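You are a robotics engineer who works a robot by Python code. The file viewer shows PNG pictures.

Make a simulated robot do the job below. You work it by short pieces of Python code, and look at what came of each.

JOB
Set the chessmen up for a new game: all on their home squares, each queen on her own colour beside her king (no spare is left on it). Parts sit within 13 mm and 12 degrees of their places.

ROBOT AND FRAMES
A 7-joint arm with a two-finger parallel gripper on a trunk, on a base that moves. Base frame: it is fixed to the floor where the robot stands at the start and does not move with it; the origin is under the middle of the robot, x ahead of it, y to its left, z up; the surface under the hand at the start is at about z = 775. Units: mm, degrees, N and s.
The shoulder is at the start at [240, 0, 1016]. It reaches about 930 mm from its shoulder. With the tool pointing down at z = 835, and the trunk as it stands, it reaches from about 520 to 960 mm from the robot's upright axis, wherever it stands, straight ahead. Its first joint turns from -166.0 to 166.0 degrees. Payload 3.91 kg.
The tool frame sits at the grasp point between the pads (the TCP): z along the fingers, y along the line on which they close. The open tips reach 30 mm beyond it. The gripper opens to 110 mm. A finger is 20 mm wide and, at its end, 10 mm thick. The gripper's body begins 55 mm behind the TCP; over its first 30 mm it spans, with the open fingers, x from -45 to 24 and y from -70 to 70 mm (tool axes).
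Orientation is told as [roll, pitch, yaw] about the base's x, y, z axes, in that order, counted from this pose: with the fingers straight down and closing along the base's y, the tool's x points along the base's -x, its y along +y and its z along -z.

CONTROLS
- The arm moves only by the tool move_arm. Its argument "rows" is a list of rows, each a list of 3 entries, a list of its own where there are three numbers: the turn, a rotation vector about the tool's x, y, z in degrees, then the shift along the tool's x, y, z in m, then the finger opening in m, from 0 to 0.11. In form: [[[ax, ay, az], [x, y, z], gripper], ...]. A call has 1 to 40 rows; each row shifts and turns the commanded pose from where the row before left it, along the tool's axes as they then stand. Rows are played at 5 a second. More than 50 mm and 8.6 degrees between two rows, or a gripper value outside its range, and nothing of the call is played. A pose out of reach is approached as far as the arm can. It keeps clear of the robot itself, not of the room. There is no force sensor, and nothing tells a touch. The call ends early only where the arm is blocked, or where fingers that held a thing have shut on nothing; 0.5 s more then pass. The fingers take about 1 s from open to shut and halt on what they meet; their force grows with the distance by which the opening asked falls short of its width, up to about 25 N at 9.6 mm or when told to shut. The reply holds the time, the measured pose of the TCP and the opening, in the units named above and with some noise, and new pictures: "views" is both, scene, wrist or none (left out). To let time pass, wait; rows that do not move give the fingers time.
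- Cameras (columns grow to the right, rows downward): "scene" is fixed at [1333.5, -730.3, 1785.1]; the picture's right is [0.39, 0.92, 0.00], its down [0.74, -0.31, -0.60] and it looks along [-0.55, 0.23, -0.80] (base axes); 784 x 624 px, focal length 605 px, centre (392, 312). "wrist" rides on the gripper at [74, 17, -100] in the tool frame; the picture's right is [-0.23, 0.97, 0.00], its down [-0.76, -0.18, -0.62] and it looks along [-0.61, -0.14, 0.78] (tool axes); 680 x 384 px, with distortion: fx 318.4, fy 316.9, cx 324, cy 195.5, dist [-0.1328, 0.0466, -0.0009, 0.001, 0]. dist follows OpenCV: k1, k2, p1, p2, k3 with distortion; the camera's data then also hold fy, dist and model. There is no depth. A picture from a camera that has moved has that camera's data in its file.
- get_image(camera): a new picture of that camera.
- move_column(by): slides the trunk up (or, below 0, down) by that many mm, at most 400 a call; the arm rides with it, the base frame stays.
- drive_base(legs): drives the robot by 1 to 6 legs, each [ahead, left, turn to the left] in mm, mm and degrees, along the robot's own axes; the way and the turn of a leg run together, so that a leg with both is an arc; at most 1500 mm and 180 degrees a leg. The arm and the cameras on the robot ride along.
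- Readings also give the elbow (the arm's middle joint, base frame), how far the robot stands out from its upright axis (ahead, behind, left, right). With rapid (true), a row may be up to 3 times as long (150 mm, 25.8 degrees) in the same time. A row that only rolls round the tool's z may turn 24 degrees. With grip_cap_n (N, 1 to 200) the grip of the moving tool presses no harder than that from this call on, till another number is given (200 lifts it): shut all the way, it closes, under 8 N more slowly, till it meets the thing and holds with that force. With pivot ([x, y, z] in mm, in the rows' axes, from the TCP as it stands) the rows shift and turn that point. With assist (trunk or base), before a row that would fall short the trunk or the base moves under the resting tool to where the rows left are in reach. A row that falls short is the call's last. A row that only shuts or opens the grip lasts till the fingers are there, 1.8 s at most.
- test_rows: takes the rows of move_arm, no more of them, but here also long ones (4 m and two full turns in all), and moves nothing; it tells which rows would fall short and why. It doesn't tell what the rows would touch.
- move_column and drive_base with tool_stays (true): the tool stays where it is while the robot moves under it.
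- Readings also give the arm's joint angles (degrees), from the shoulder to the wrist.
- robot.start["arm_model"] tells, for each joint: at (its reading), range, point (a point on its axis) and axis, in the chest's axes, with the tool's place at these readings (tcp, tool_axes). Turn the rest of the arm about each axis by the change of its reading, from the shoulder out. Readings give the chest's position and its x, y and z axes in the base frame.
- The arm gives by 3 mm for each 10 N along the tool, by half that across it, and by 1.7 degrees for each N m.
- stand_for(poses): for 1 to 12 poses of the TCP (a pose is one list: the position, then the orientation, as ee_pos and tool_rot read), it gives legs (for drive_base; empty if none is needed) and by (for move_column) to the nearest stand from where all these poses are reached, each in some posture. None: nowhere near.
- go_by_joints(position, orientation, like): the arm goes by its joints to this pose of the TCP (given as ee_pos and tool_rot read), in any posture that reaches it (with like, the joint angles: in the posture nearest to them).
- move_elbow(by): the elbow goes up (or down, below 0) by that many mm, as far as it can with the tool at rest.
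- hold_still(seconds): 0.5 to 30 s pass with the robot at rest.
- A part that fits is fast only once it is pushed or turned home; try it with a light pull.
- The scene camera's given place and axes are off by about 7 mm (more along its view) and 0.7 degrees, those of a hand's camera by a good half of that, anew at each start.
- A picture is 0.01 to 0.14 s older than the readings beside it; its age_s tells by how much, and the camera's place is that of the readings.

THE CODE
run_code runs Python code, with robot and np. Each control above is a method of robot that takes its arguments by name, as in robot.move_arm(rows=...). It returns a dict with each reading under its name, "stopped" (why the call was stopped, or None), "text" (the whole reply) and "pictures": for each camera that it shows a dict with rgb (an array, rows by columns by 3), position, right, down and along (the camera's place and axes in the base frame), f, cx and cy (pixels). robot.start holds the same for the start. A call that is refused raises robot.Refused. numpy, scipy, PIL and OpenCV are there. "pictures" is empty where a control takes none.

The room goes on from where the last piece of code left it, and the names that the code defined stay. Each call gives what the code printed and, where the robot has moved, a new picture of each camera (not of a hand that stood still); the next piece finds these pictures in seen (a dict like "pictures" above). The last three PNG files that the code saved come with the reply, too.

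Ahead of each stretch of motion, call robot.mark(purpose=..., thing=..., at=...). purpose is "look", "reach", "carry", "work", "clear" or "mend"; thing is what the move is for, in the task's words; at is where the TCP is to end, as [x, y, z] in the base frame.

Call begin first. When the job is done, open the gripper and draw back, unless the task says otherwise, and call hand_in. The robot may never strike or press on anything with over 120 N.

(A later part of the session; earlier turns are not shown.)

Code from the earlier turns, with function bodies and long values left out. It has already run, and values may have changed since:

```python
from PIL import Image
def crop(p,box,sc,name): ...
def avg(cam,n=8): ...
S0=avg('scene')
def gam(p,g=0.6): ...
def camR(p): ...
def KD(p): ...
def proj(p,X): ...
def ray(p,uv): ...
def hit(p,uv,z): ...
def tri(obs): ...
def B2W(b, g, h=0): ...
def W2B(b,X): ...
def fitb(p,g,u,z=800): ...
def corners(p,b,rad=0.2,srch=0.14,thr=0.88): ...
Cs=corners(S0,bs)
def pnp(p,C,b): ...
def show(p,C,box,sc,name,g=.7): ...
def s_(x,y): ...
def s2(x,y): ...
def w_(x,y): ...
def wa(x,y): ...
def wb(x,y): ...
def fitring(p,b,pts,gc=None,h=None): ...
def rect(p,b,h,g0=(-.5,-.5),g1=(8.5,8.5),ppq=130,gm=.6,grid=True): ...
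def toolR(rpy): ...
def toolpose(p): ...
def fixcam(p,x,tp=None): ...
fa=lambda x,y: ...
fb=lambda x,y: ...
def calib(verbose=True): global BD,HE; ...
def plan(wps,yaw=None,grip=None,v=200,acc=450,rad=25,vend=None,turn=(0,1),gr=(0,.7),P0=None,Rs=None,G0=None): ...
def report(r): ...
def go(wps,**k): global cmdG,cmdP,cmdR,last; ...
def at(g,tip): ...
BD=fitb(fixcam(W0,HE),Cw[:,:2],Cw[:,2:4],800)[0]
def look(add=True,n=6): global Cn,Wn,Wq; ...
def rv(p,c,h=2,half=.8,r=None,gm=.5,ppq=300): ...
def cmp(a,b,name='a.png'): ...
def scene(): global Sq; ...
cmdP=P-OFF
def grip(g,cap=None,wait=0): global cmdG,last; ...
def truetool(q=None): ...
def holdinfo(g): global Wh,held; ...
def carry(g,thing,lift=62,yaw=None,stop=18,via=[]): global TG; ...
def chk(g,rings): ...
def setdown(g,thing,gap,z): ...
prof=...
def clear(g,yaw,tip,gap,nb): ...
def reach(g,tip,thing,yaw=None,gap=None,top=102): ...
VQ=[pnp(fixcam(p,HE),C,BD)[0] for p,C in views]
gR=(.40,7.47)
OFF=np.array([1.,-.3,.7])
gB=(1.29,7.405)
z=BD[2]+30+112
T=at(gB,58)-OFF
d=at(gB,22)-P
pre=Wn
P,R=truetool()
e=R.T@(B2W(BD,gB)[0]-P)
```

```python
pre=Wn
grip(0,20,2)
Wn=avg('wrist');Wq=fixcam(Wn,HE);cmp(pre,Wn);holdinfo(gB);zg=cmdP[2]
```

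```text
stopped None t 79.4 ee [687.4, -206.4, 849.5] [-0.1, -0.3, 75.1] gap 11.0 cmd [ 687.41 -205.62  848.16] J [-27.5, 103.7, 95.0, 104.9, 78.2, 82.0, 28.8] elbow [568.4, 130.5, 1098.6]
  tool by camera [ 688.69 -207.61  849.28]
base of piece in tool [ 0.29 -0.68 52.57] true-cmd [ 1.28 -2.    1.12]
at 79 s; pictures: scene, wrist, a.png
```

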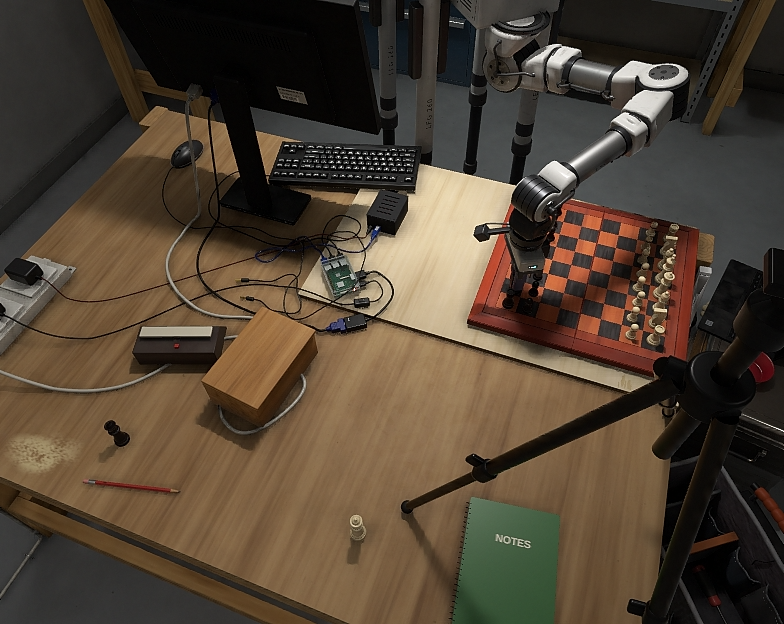

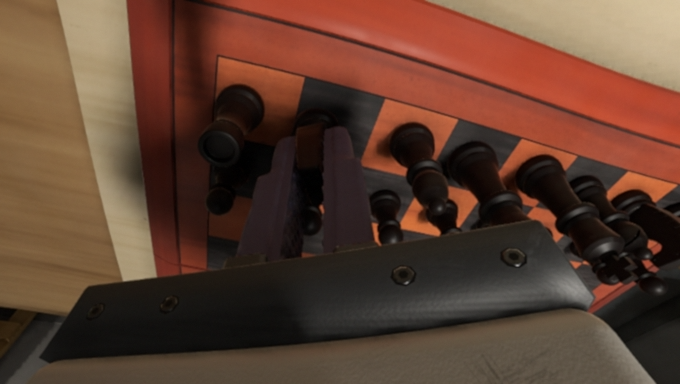

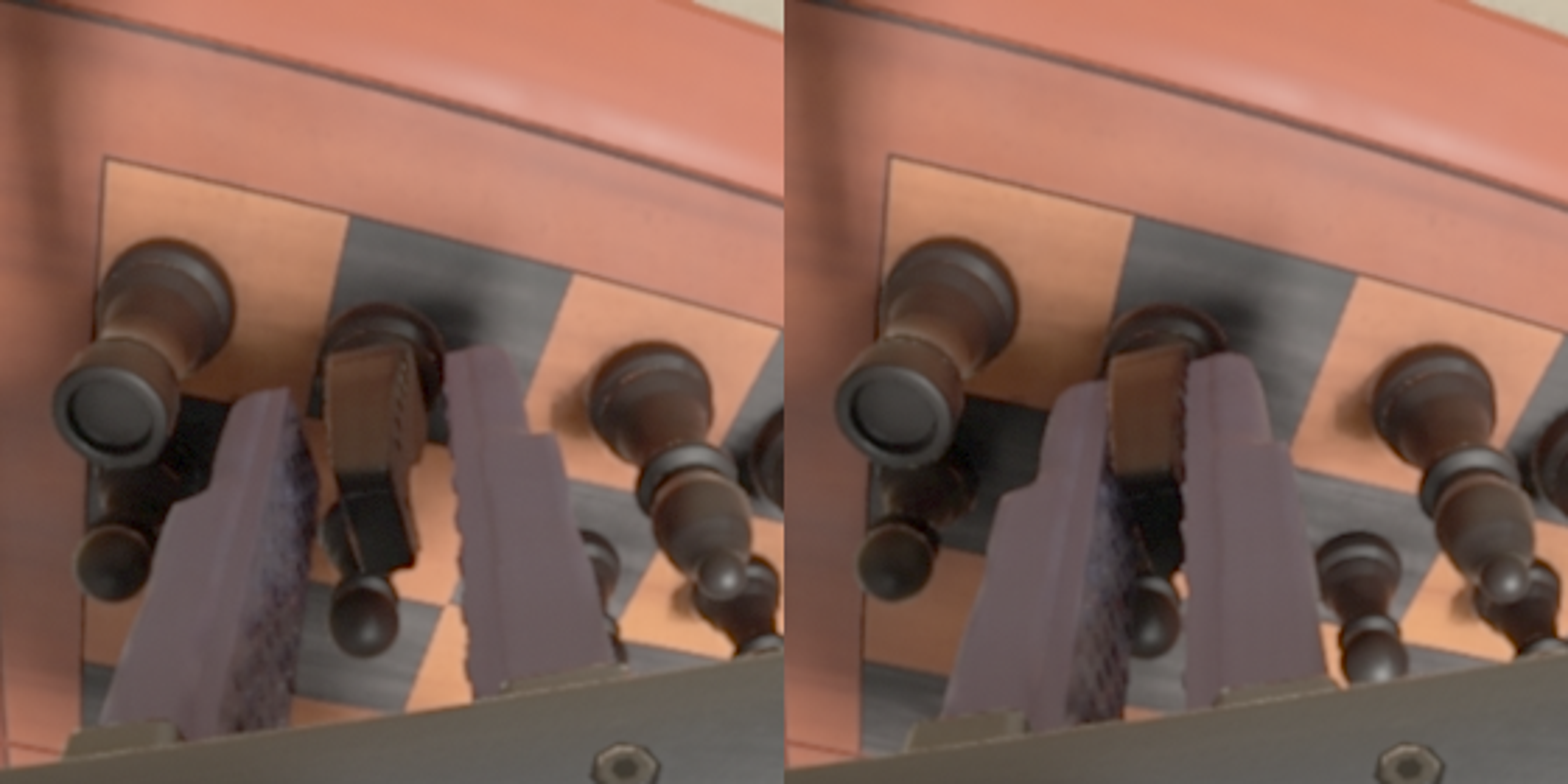

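```python
d=B2W(BD,(1.5,7.5))[0]-B2W(BD,gB)[0];T=cmdP+d+[0,0,.2]
robot.mark(purpose='carry',thing='black knight',at=T.tolist())
go([cmdP+[0,0,12],T+[0,0,12],T],yaw=48.5,v=40,acc=100,rad=5,turn=(.14,.8))
Wn=avg('wrist');Wq=fixcam(Wn,HE);cmp(Wh,Wn)
```

```text
stopped None t 81.5 ee [678.7, -203.7, 849.7] [-0.3, -0.3, 48.7] gap 11.0 cmd [ 678.44 -202.65  848.36] J [-28.7, 102.2, 93.3, 107.2, 79.7, 83.2, 53.8] elbow [564.3, 139.5, 1087.2]
  tool by camera [ 679.51 -204.56  848.64]
at 81 s; pictures: scene, wrist, a.png
```

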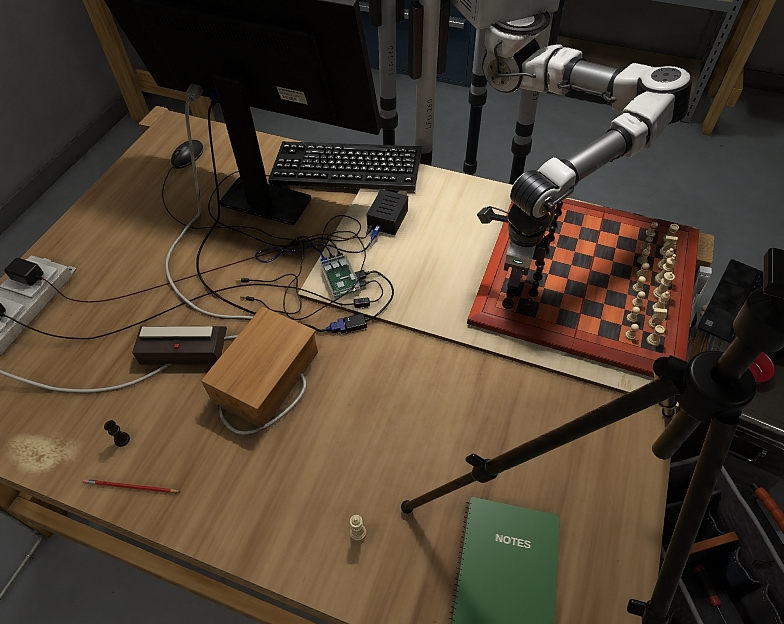

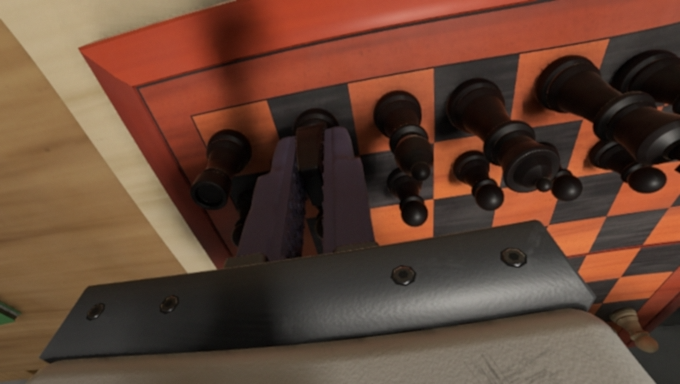

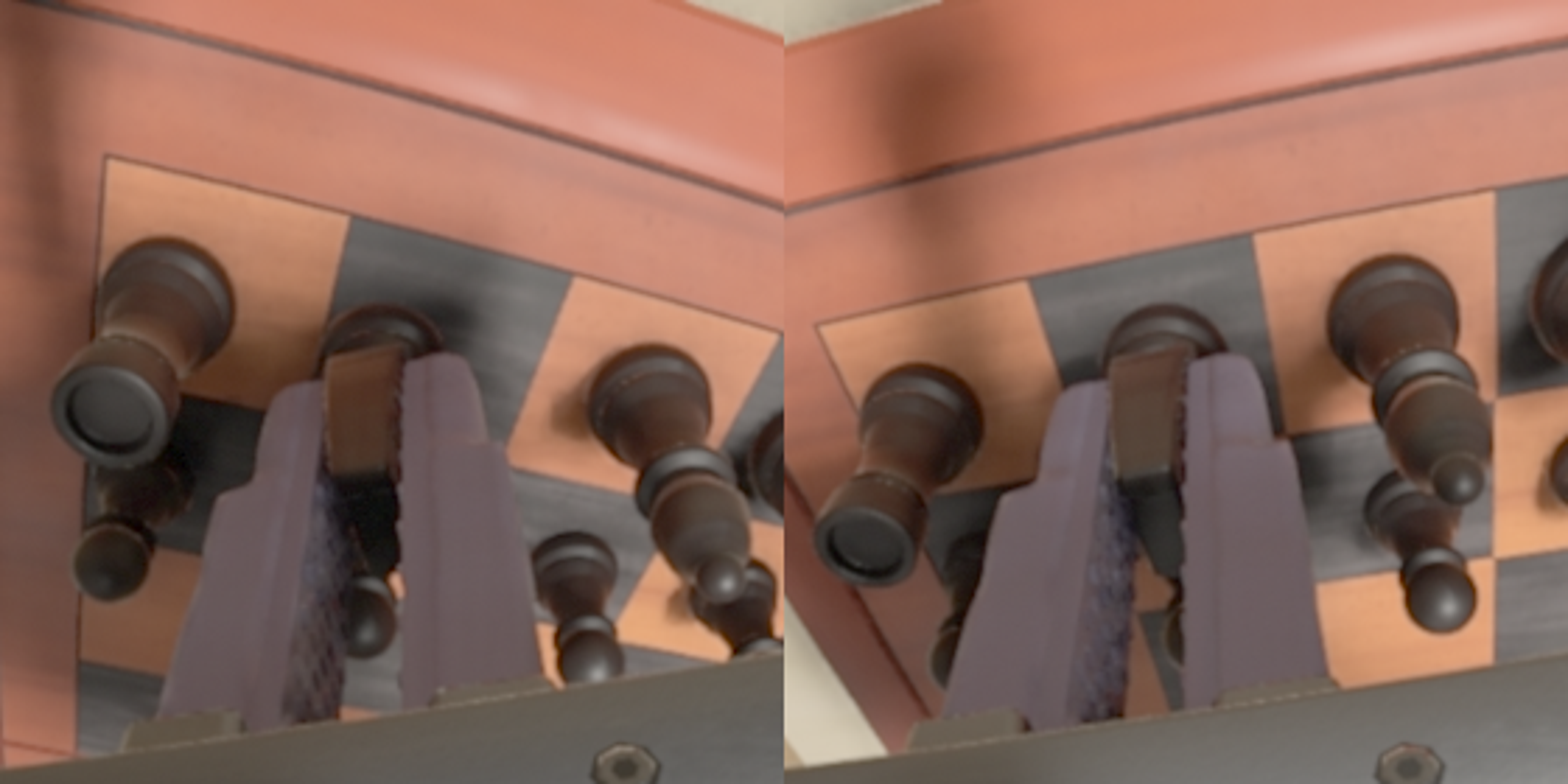

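```python
T=np.array([615,-205,1040.])
robot.mark(purpose='clear',thing='black knight',at=T.tolist())
grip(23)
go([cmdP+[0,0,105],T],grip=110,v=180,acc=300,rad=35,gr=(.5,1))
look(False);scene()
C2=corners(Sq,BD);print('board shift px',len(C2),np.mean(C2[:,2:4]-proj(pnp(S0,Cs,BD)[0],B2W(BD,C2[:,:2])),0))
Sq=pnp(Sq,C2,BD)[0]
Image.fromarray(rect(Sq,BD,2)).save('a.png');Image.fromarray(rect(Wq,BD,2)).save('b.png')
crop(gam(Sq,.75),(460,170,720,390),5,'c.png')
```

```text
stopped None t 82.2 ee [678.6, -203.7, 850.0] [-0.3, -0.3, 48.7] gap 23.1 cmd [ 678.44 -202.65  848.36] J [-28.7, 102.2, 93.3, 107.2, 79.7, 83.2, 53.7] elbow [564.3, 139.5, 1087.2]
  tool by camera [ 679.42 -204.55  848.96]
stopped None t 84.7 ee [615.5, -205.5, 1041.8] [-0.2, -0.1, 48.6] gap 109.6 cmd [ 615. -205. 1040.] J [-31.5, 114.5, 72.0, 107.2, 61.2, 98.3, 49.6] elbow [534.6, 141.6, 1177.3]
  tool by camera [ 614.53 -206.02 1040.29]
corners 31 tool [ 614.53 -206.02 1040.29]
pnp [ 0.02 -0.03 -0.08  0.32  0.34  0.11] 0.21509712200676878
board shift px 48 [0.01 0.03]
at 85 s; pictures: scene, wrist, a.png, b.png, c.png
```

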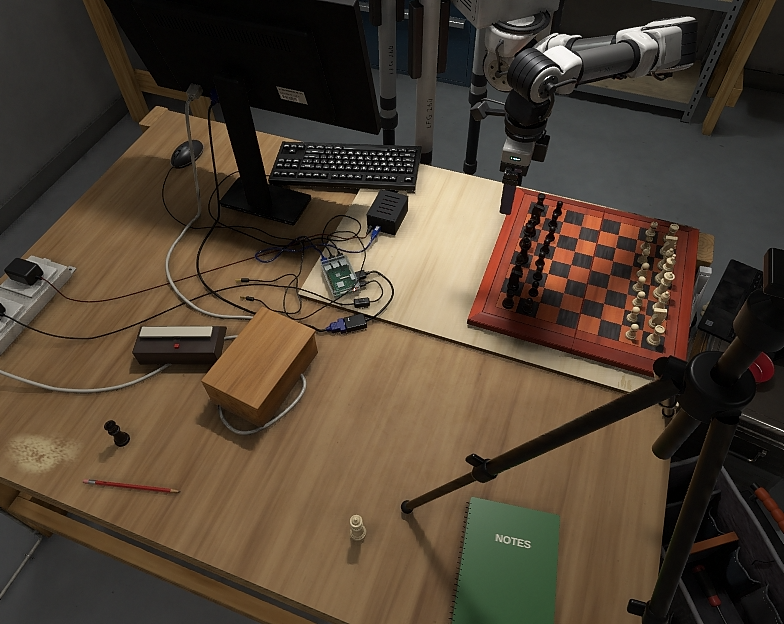

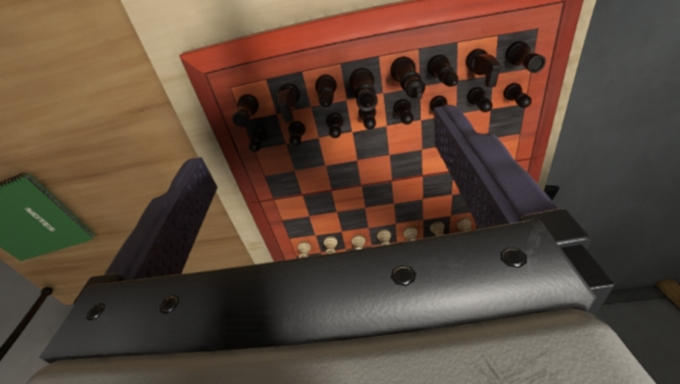

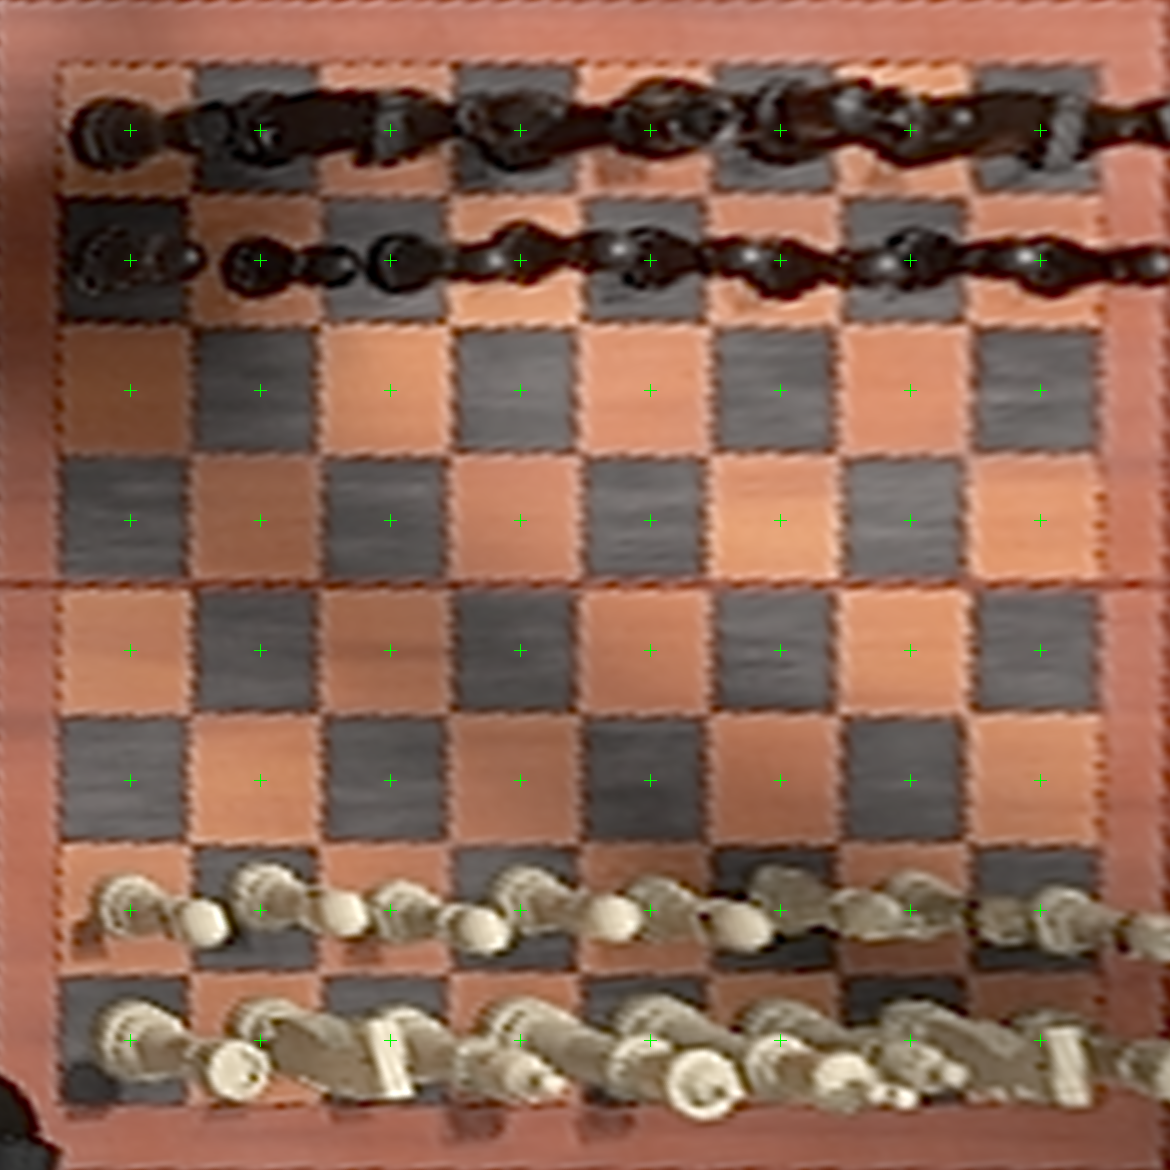

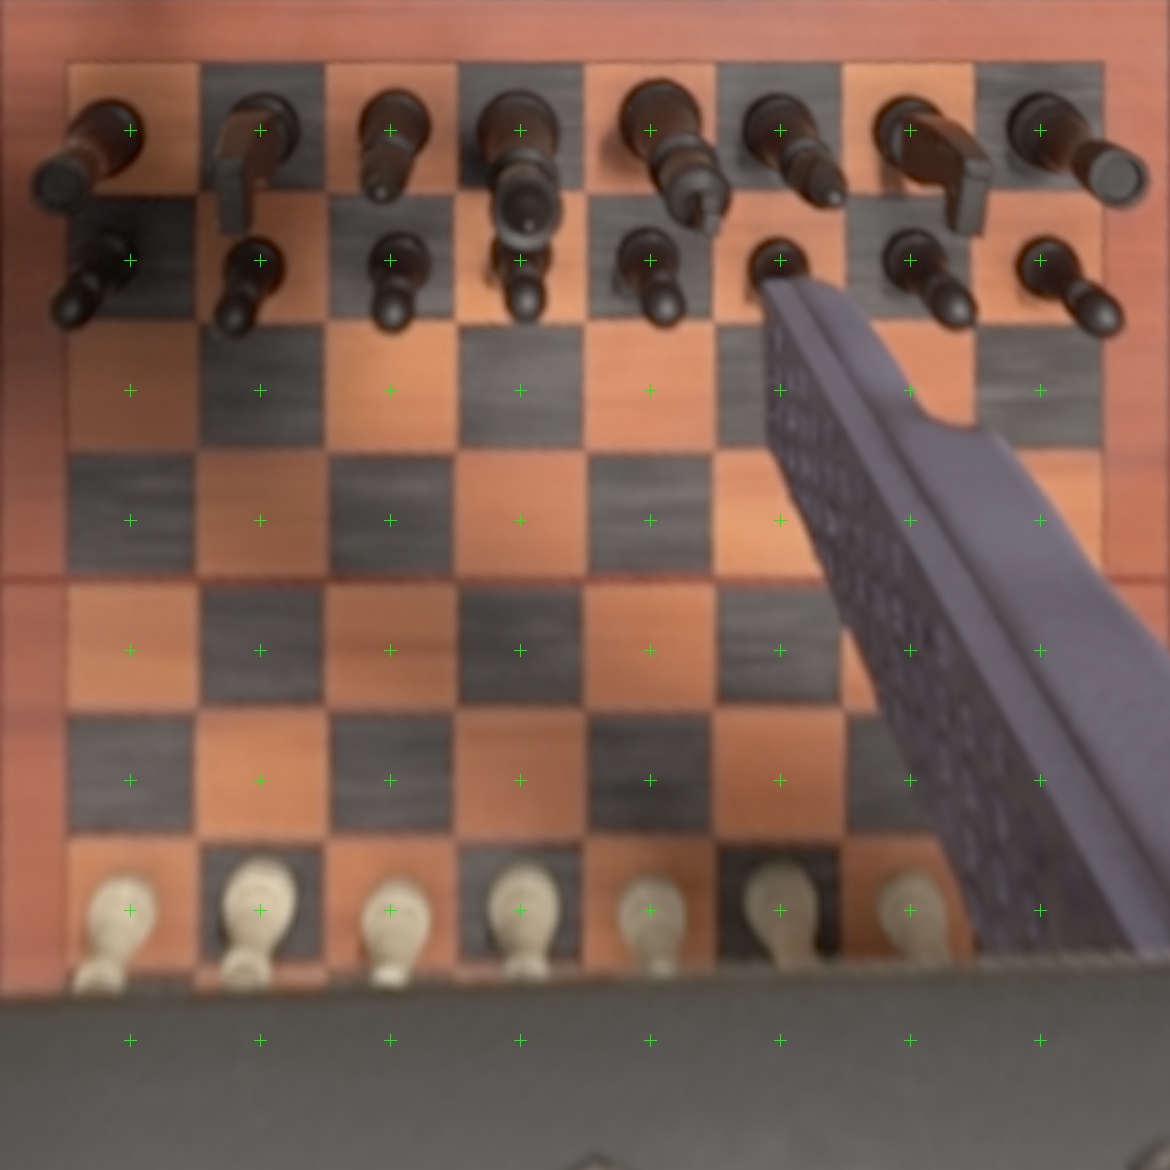

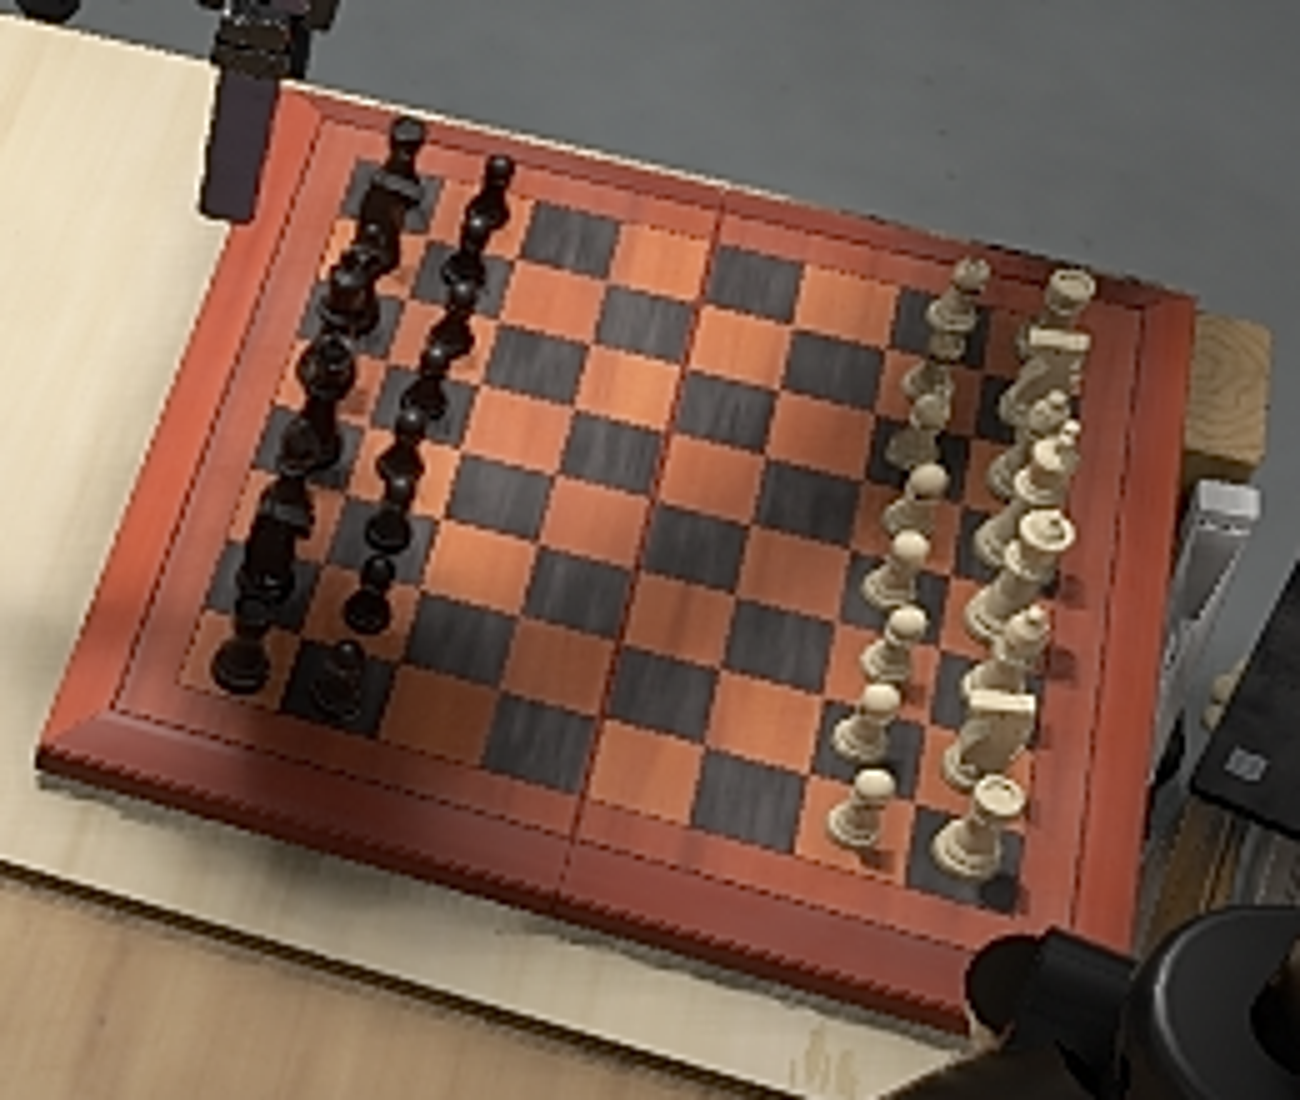

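Request:
hand_in()

```text
Handed in.
```

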